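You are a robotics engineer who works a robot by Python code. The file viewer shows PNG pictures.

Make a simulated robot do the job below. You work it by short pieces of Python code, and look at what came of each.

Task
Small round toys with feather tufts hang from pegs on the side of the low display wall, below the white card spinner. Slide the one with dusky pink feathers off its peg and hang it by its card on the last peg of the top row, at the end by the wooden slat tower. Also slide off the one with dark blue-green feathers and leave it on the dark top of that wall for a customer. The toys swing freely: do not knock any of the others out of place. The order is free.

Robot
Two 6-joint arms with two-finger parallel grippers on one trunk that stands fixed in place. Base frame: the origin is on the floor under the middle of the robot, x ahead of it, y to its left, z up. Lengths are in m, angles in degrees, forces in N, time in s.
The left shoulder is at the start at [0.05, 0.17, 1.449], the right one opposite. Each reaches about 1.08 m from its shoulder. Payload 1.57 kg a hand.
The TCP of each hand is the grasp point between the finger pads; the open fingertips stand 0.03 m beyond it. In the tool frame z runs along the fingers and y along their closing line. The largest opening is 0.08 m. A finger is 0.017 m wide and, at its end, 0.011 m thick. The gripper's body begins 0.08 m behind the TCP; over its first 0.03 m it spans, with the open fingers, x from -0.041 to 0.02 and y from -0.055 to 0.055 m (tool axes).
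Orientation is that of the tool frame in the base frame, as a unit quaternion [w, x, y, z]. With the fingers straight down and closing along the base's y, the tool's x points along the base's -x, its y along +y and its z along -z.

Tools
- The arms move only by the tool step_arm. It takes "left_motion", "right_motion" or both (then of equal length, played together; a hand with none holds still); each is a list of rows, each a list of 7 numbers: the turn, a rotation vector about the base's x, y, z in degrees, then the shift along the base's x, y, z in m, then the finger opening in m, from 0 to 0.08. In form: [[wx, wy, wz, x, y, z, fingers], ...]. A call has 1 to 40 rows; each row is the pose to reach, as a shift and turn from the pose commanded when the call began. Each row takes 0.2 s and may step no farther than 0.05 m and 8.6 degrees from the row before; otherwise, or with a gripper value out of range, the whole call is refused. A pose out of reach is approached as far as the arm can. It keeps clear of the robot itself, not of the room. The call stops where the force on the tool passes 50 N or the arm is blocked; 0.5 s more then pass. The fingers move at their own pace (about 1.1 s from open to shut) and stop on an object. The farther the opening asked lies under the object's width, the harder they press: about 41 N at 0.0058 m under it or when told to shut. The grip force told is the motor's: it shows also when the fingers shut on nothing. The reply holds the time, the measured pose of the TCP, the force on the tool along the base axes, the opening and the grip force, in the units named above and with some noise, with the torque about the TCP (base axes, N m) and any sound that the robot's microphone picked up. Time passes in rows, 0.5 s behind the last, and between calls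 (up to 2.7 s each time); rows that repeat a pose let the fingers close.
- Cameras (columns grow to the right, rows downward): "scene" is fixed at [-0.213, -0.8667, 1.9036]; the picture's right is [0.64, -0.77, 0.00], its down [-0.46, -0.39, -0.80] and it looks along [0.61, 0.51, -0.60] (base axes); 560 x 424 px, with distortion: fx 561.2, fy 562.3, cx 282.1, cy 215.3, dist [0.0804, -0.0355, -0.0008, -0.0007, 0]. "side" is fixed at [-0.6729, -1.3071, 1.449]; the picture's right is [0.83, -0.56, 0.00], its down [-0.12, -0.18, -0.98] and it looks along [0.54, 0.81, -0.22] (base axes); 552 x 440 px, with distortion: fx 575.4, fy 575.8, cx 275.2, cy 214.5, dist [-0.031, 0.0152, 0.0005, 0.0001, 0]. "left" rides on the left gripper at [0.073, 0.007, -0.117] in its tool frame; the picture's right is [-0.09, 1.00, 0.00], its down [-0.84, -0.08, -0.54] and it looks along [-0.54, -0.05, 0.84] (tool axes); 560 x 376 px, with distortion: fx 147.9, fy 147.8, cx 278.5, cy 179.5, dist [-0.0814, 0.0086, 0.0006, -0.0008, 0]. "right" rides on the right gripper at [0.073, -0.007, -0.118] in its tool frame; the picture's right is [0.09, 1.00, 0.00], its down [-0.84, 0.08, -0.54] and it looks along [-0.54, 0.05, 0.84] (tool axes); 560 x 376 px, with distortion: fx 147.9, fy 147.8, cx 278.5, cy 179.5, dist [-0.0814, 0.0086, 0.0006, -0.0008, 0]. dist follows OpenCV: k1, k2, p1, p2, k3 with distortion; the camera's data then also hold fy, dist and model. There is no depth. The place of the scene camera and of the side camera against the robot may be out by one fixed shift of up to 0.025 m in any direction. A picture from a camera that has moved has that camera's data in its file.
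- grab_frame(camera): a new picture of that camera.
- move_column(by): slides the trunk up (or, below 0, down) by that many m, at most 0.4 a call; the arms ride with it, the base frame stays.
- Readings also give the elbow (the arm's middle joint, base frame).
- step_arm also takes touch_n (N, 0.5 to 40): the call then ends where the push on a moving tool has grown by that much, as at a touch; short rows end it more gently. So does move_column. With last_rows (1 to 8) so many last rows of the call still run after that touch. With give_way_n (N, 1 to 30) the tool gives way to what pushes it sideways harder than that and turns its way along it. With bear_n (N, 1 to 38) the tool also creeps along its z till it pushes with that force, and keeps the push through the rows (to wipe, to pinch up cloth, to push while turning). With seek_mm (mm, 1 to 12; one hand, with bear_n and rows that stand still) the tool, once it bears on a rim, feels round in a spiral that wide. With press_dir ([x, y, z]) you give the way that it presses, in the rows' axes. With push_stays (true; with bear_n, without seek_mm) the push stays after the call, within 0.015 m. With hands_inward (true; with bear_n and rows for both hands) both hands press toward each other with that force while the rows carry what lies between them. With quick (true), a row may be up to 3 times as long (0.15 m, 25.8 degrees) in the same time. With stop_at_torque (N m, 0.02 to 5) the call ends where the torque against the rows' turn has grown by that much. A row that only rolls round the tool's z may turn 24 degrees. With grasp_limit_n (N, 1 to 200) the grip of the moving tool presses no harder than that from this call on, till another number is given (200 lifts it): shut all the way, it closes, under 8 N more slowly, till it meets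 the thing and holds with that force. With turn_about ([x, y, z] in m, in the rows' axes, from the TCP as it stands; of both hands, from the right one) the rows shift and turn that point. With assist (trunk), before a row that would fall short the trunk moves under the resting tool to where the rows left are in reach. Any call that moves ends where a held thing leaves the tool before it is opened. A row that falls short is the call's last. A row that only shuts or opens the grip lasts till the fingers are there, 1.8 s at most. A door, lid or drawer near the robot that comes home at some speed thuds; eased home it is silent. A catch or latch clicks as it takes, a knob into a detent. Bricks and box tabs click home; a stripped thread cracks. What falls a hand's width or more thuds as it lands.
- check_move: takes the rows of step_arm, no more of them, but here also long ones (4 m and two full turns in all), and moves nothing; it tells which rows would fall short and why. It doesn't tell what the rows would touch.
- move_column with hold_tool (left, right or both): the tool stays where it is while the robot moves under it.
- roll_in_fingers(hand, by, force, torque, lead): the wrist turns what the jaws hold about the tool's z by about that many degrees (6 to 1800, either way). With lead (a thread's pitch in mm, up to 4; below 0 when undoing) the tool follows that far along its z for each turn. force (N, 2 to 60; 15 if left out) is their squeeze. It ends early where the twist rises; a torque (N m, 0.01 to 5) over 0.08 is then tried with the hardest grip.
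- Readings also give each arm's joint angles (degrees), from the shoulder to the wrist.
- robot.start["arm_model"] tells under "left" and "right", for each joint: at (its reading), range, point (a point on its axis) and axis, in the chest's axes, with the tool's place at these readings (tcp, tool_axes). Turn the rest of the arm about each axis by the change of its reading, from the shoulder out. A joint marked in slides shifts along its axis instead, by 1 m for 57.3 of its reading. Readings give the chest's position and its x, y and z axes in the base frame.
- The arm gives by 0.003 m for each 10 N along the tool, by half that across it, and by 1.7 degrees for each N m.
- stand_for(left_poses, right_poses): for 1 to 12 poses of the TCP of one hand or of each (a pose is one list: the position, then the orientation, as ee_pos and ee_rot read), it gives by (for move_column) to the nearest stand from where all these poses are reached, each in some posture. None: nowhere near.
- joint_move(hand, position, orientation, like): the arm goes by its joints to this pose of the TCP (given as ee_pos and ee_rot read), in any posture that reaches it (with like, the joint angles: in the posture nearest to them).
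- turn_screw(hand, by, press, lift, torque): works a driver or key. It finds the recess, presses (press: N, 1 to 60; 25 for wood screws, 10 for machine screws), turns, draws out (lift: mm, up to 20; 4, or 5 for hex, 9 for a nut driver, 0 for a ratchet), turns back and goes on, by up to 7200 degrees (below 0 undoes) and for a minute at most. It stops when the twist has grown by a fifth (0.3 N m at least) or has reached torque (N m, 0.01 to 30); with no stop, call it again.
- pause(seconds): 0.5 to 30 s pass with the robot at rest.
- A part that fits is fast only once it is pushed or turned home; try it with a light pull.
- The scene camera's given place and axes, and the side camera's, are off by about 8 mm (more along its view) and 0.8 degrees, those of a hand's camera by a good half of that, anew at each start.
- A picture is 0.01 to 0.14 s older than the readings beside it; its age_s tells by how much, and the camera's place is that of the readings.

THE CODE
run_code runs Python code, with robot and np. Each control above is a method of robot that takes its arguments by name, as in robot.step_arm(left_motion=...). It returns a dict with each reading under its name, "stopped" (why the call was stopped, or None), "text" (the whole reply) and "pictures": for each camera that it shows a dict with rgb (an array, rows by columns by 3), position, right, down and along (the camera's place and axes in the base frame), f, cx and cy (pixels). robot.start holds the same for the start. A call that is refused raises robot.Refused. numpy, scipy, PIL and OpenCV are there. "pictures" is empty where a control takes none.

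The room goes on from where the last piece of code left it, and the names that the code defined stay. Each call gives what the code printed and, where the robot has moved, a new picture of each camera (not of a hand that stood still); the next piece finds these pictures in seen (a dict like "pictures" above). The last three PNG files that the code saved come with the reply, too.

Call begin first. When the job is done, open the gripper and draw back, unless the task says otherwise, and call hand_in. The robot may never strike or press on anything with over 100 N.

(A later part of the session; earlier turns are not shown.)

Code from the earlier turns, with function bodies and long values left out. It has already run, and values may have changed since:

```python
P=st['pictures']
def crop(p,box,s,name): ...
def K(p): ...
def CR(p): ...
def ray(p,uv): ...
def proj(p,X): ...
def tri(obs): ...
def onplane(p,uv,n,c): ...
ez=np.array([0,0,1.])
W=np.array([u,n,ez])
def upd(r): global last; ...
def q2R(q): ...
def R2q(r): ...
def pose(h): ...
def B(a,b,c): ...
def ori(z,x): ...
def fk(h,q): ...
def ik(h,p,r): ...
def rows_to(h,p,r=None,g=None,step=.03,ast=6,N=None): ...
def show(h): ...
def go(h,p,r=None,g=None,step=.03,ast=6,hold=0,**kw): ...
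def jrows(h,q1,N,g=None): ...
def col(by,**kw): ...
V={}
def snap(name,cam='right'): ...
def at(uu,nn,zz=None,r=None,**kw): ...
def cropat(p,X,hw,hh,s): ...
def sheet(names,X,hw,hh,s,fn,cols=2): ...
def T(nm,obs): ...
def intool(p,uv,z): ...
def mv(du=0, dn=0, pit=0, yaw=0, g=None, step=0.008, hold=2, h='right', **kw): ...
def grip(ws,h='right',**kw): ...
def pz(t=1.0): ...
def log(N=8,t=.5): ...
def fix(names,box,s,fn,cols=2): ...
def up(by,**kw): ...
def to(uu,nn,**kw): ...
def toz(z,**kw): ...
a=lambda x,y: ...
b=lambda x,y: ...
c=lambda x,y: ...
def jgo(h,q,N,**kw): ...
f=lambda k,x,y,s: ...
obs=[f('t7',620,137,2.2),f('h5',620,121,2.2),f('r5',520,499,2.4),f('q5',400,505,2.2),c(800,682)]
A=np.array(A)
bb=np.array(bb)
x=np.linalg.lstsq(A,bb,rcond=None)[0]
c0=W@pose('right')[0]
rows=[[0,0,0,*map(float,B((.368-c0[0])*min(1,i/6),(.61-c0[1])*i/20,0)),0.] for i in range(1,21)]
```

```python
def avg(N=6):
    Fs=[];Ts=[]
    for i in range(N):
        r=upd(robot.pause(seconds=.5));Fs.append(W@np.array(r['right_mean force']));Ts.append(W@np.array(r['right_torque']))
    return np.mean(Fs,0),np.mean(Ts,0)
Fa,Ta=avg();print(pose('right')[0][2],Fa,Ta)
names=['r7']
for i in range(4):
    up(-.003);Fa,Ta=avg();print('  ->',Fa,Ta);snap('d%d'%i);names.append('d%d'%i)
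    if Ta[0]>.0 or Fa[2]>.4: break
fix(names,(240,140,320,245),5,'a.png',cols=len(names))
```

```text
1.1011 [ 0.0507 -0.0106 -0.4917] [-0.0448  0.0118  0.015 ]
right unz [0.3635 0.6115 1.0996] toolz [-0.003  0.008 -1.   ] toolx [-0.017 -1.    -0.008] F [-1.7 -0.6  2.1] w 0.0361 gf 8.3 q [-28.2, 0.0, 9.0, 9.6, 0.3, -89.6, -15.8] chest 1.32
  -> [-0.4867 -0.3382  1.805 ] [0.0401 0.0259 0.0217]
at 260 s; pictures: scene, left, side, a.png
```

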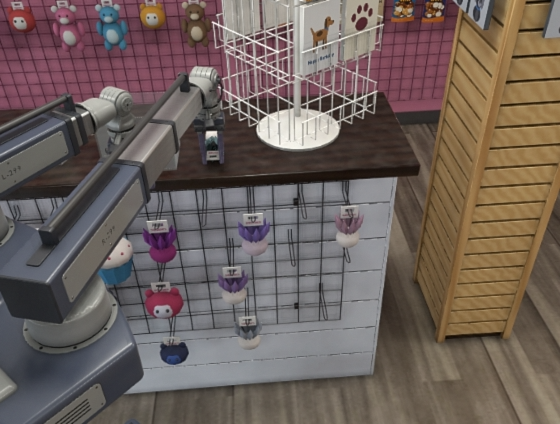

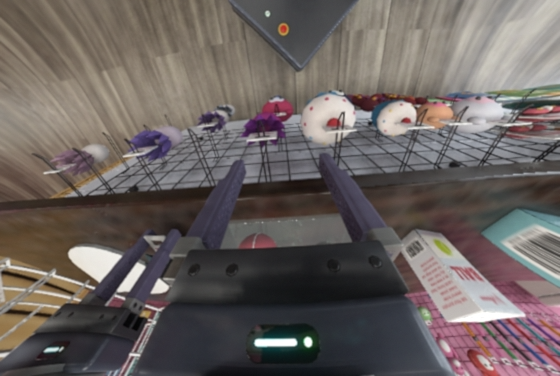

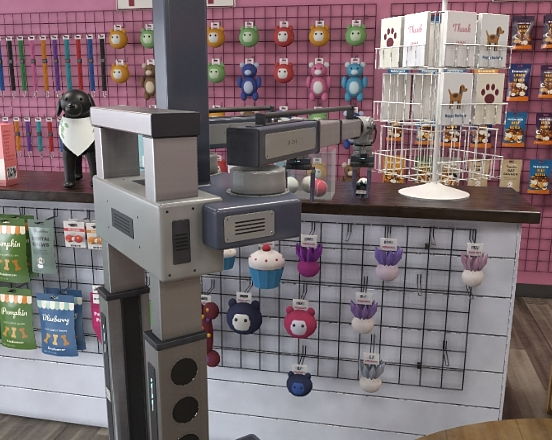

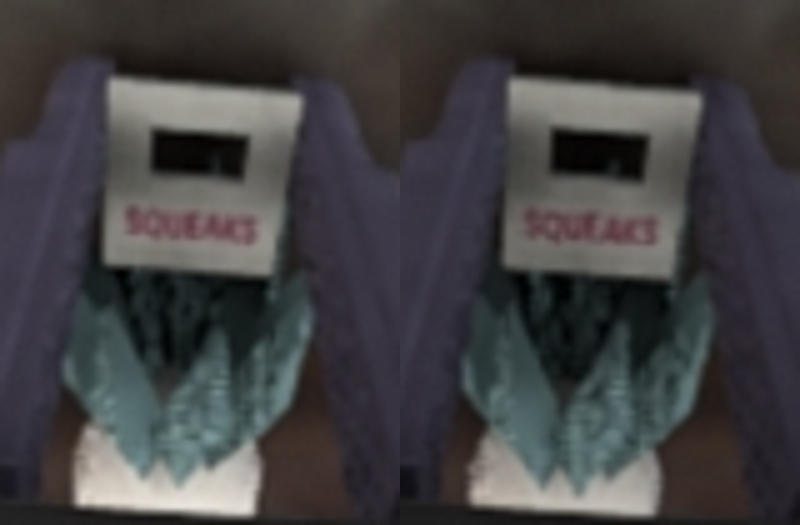

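```python
grip([.042,.047,.052,.057,.062,.068,.074,.08,.08]);snap('e0');pz(2);snap('e1')
fix(['e0','e1'],(220,130,340,245),5,'a.png')
```

```text
right unz [0.3625 0.6128 1.0995] toolz [-0.004  0.006 -1.   ] toolx [-0.017 -1.    -0.006] F [ 0.  -0.3  0.2] w 0.0798 gf 0.1 q [-28.3, 0.0, 9.0, 9.7, 0.2, -89.6, -15.7] chest 1.32
right unz [0.3624 0.6128 1.0995] toolz [-0.004  0.006 -1.   ] toolx [-0.017 -1.    -0.006] F [ 0.2 -0.2  0.2] w 0.0798 gf 0.0 q [-28.3, 0.0, 9.0, 9.7, 0.2, -89.6, -15.7] chest 1.32
torque [-0.0141 -0.0141 -0.03  ]
at 264 s; pictures: scene, right, side, a.png
```

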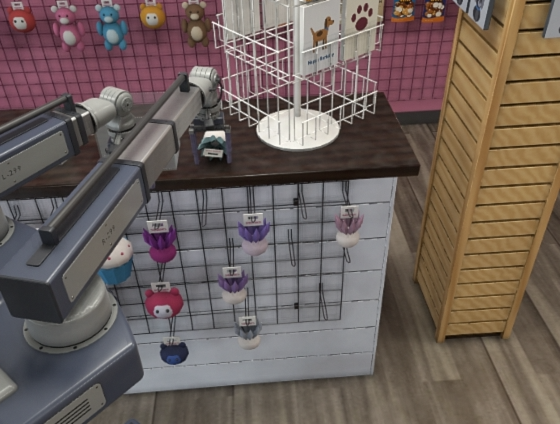

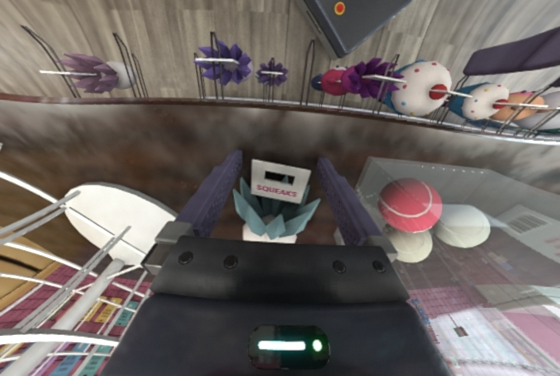

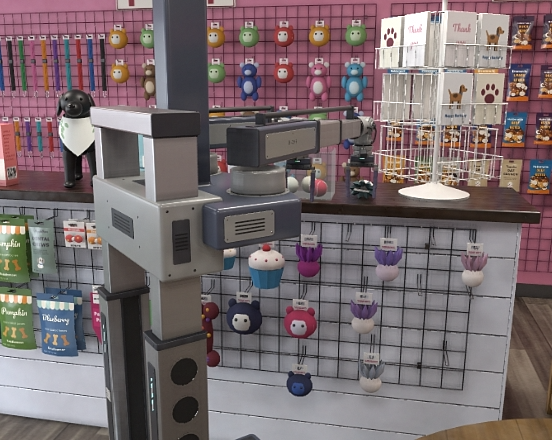

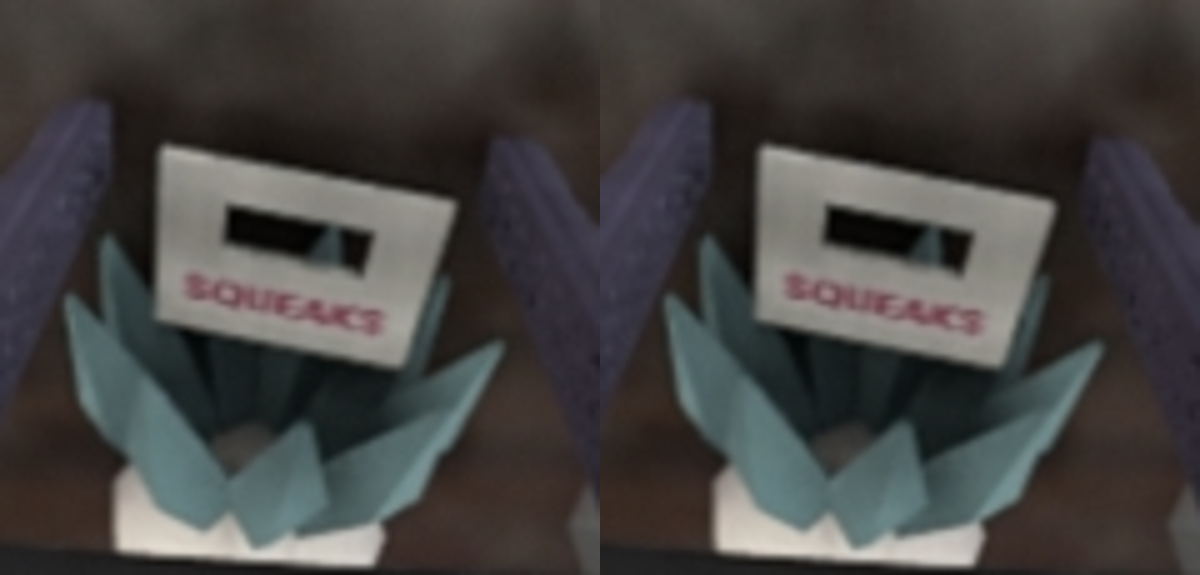

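```python
mv(0,-.05,step=.008,touch_n=4);up(.10)
to(.40,.40,step=.02);to(.56,.26,step=.025)
l3=jrows('left',[-10,0,.7,.7,0,-90,35],10)
res=upd(robot.step_arm(left_motion=l3));print(res['stopped']);show('left')
pz(3)
snap('fs','scene');snap('fd','side');snap('fr');snap('fl','left')
V['s0']=P['scene'];V['d0']=P['side']
fix(['d0','fd'],(200,130,552,420),2,'a.png')
fix(['s0','fs'],(130,60,430,380),3,'b.png')
crop(V['fl'],(0,40,400,330),3,'c.png')
```

```text
right unz [0.3657 0.5619 1.0978] toolz [-0.004  0.006 -1.   ] toolx [-0.017 -1.    -0.006] F [ 0.1 -0.4  0.7] w 0.0798 gf 0.0 q [-26.9, 0.0, 7.6, 8.3, 0.2, -89.6, -17.1] chest 1.32
right unz [0.365  0.5614 1.2007] toolz [-0.004  0.006 -1.   ] toolx [-0.017 -1.    -0.006] F [-0.2  0.1  0.4] w 0.0798 gf 0.1 q [-26.9, 0.0, 7.6, 8.3, 0.2, -89.6, -17.0] chest 1.42
right unz [0.4024 0.3994 1.2001] toolz [-0.004  0.006 -1.   ] toolx [-0.017 -1.    -0.006] F [ 0.1  0.1 -0.4] w 0.0798 gf 0.0 q [-17.9, 0.0, 3.7, 4.4, 0.3, -89.6, -26.1] chest 1.42
right hand out of reach, approached as far as the arm can: row 2 (row 2: the arm can't take that pose from this posture; short by 0.011 m and 0.0 degrees)
right unz [0.4279 0.3774 1.2002] toolz [-0.003  0.008 -1.   ] toolx [-0.017 -1.    -0.008] F [ 0.9 -0.6  0.2] w 0.0798 gf 0.2 q [-14.3, 0.0, 3.5, 4.2, 0.4, -89.6, -29.7] chest 1.42
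None
left unz [0.2624 0.3992 1.1989] toolz [ 0.003  0.001 -1.   ] toolx [-0.343 -0.939 -0.002] F [ 0.6  0.7 -0.2] w 0.0802 gf 0.1 q [-10.0, 0.0, 0.7, 0.7, 0.0, -89.8, 34.9] chest 1.4193
right unz [0.4279 0.3772 1.2002] toolz [-0.004  0.006 -1.   ] toolx [-0.017 -1.    -0.006] F [ 0.3  0.1 -0.4] w 0.0798 gf 0.1 q [-14.4, 0.0, 3.5, 4.2, 0.3, -89.6, -29.6] chest 1.4193
torque [ 0.      0.0283 -0.01  ]
at 278 s; pictures: scene, right, left, side, a.png, b.png, c.png
```

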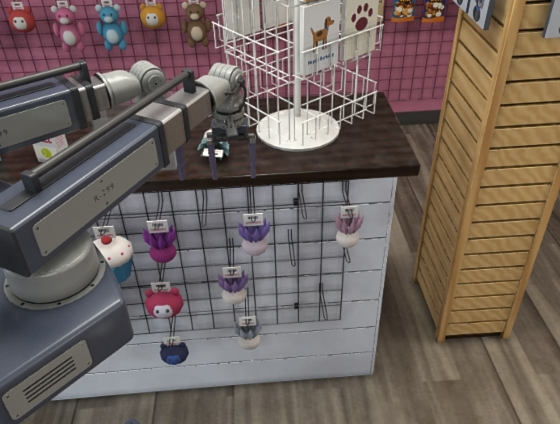

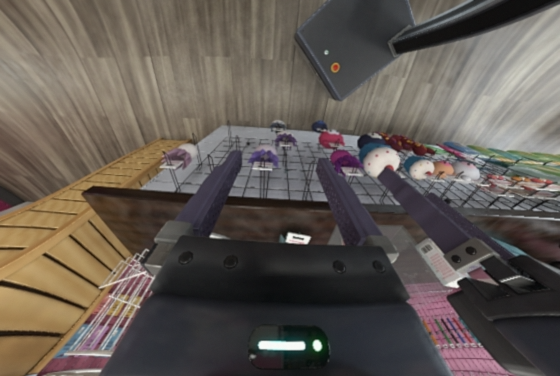

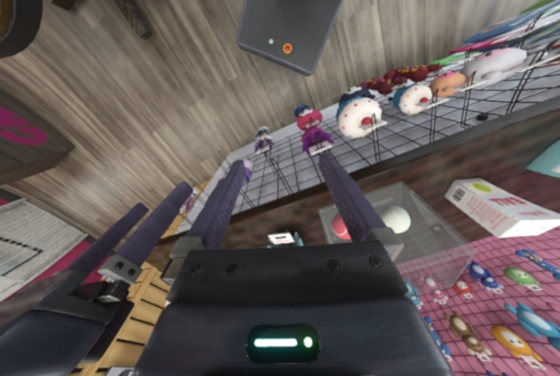

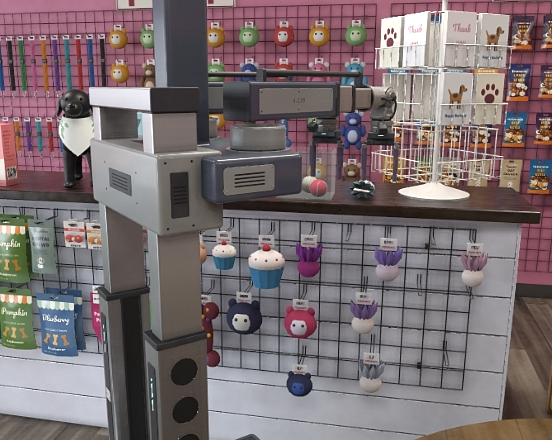

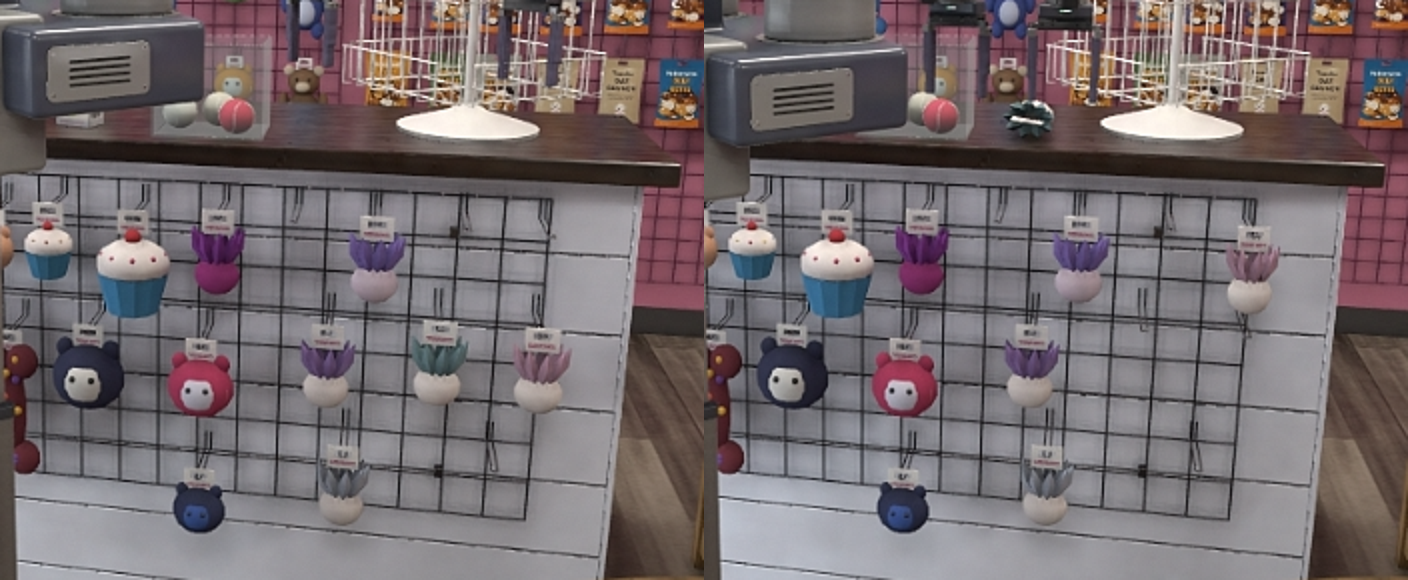

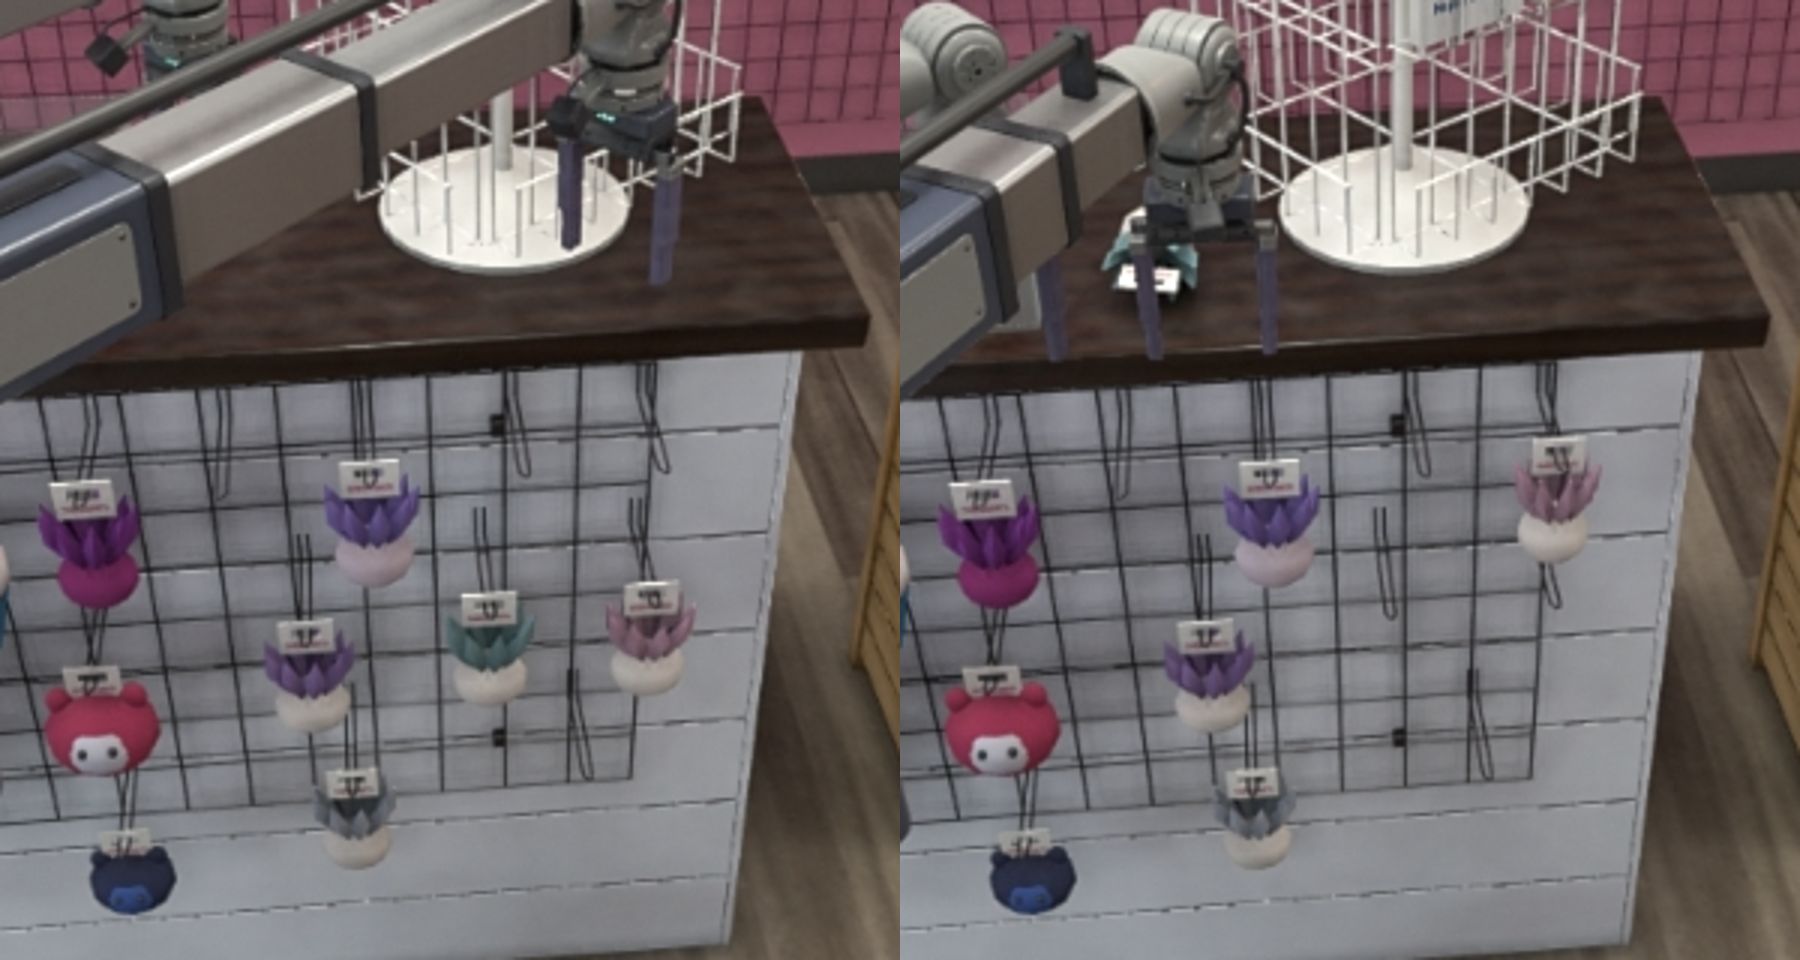

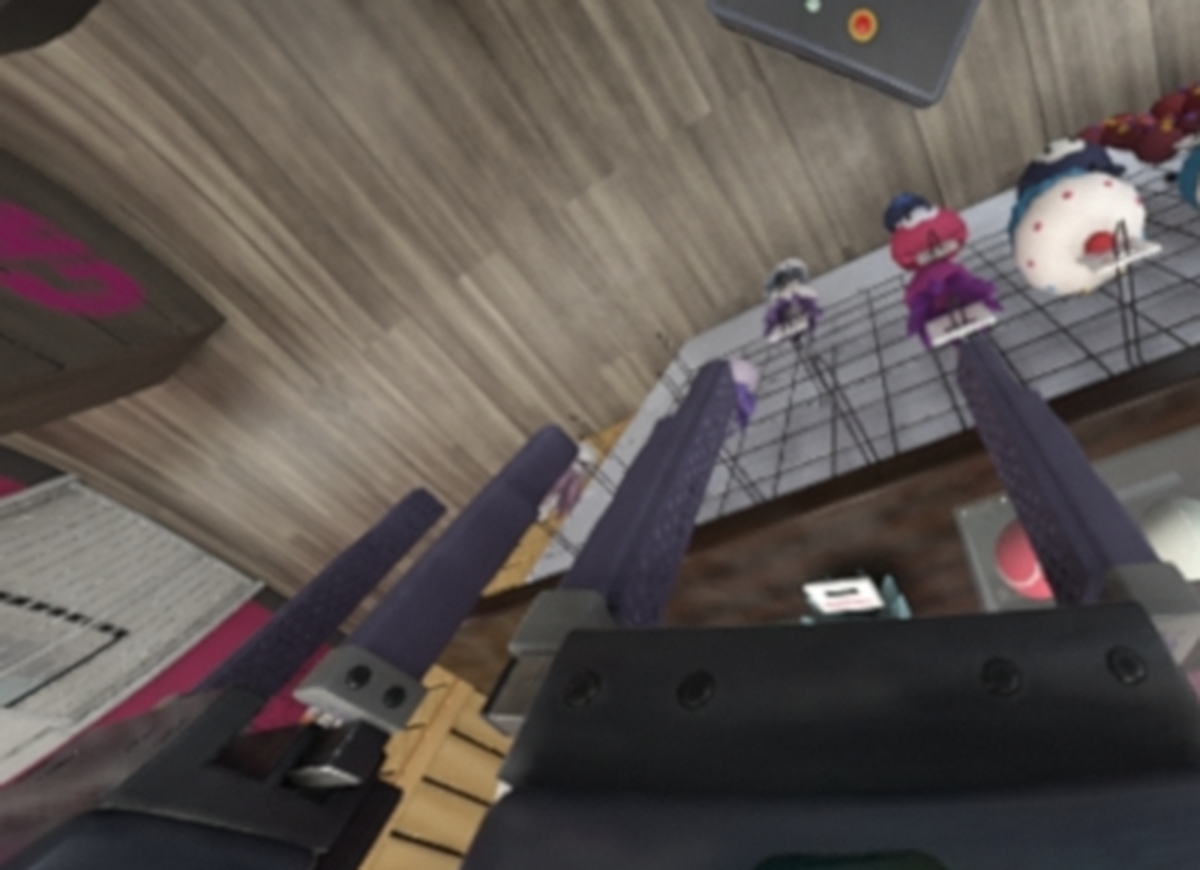

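```python
jgo('right',[14,0,2,2.5,0,-90,-30],16);pz(3)
crop(snap('fs','scene'),(130,60,430,380),3.5,'a.png')
```

```text
right hand out of reach, approached as far as the arm can: row 5 (row 5: the arm can't take that pose from this posture; short by 0.008 m and 1.0 degrees)
right unz [0.4786 0.3222 1.1999] toolz [ 0.004  0.007 -1.   ] toolx [-0.155 -0.988 -0.008] F [-0.6  0.1  0.5] w 0.0798 gf 0.1 q [-6.6, 0.0, 3.1, 3.7, 0.1, -89.5, -29.6] chest 1.4193
right unz [0.4785 0.3222 1.1998] toolz [ 0.004  0.007 -1.   ] toolx [-0.155 -0.988 -0.008] F [ 0.5  0.2 -0.6] w 0.0798 gf 0.0 q [-6.6, 0.0, 3.1, 3.7, 0.1, -89.6, -29.5] chest 1.4193
torque [0.0283 0.0424 0.    ]
at 282 s; pictures: scene, right, side, a.png
```

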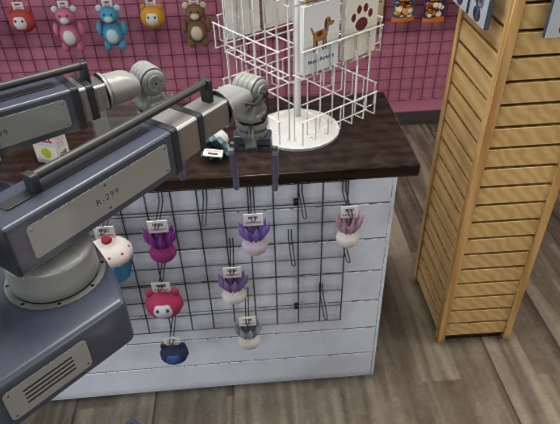

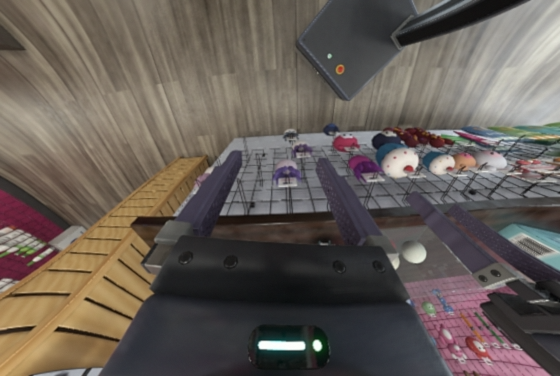

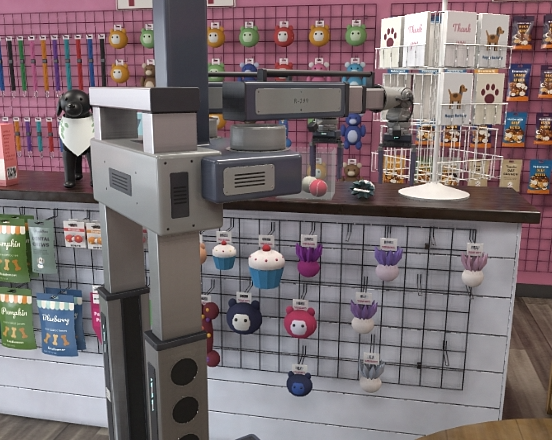

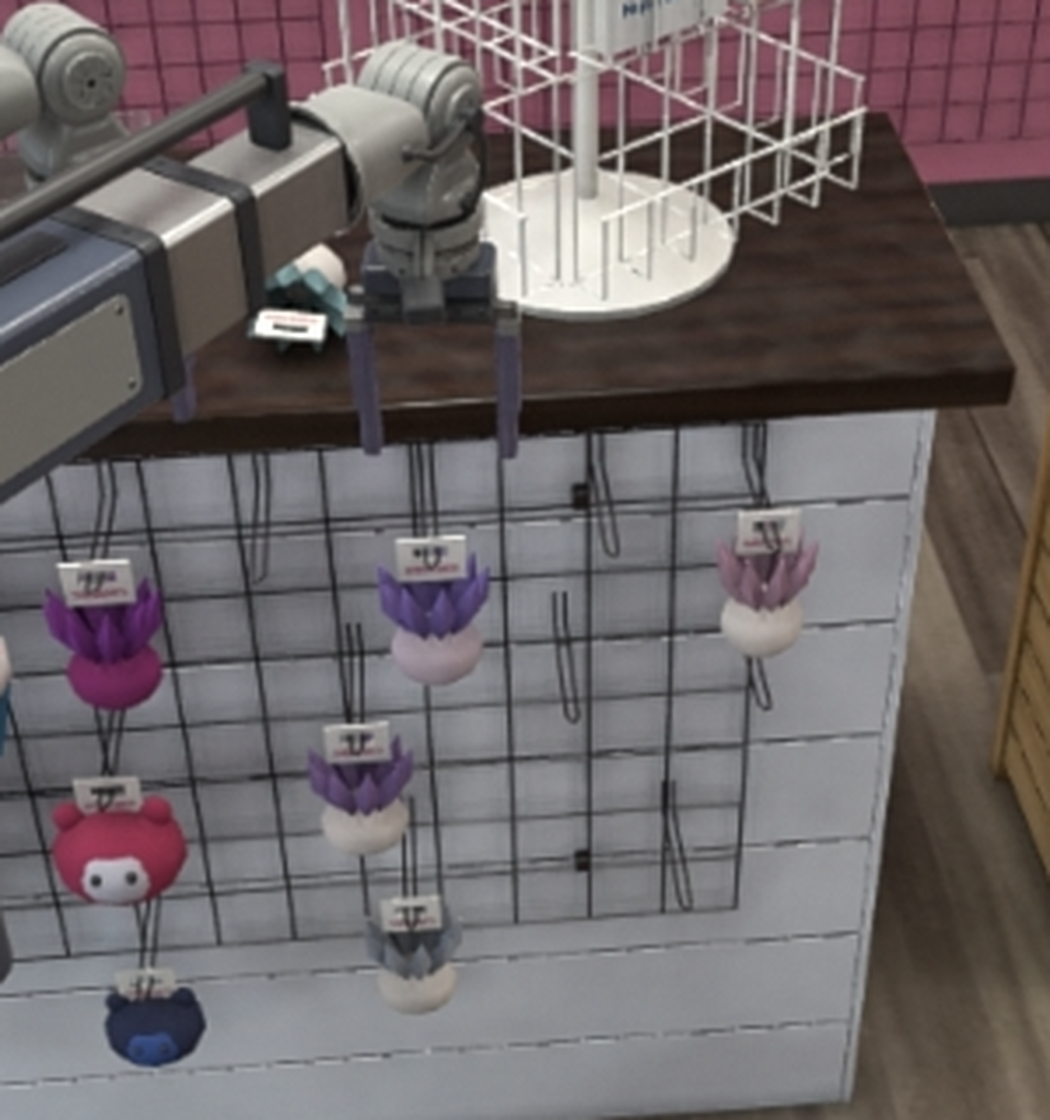

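Request:
hand_in()

```text
Handed in.
```

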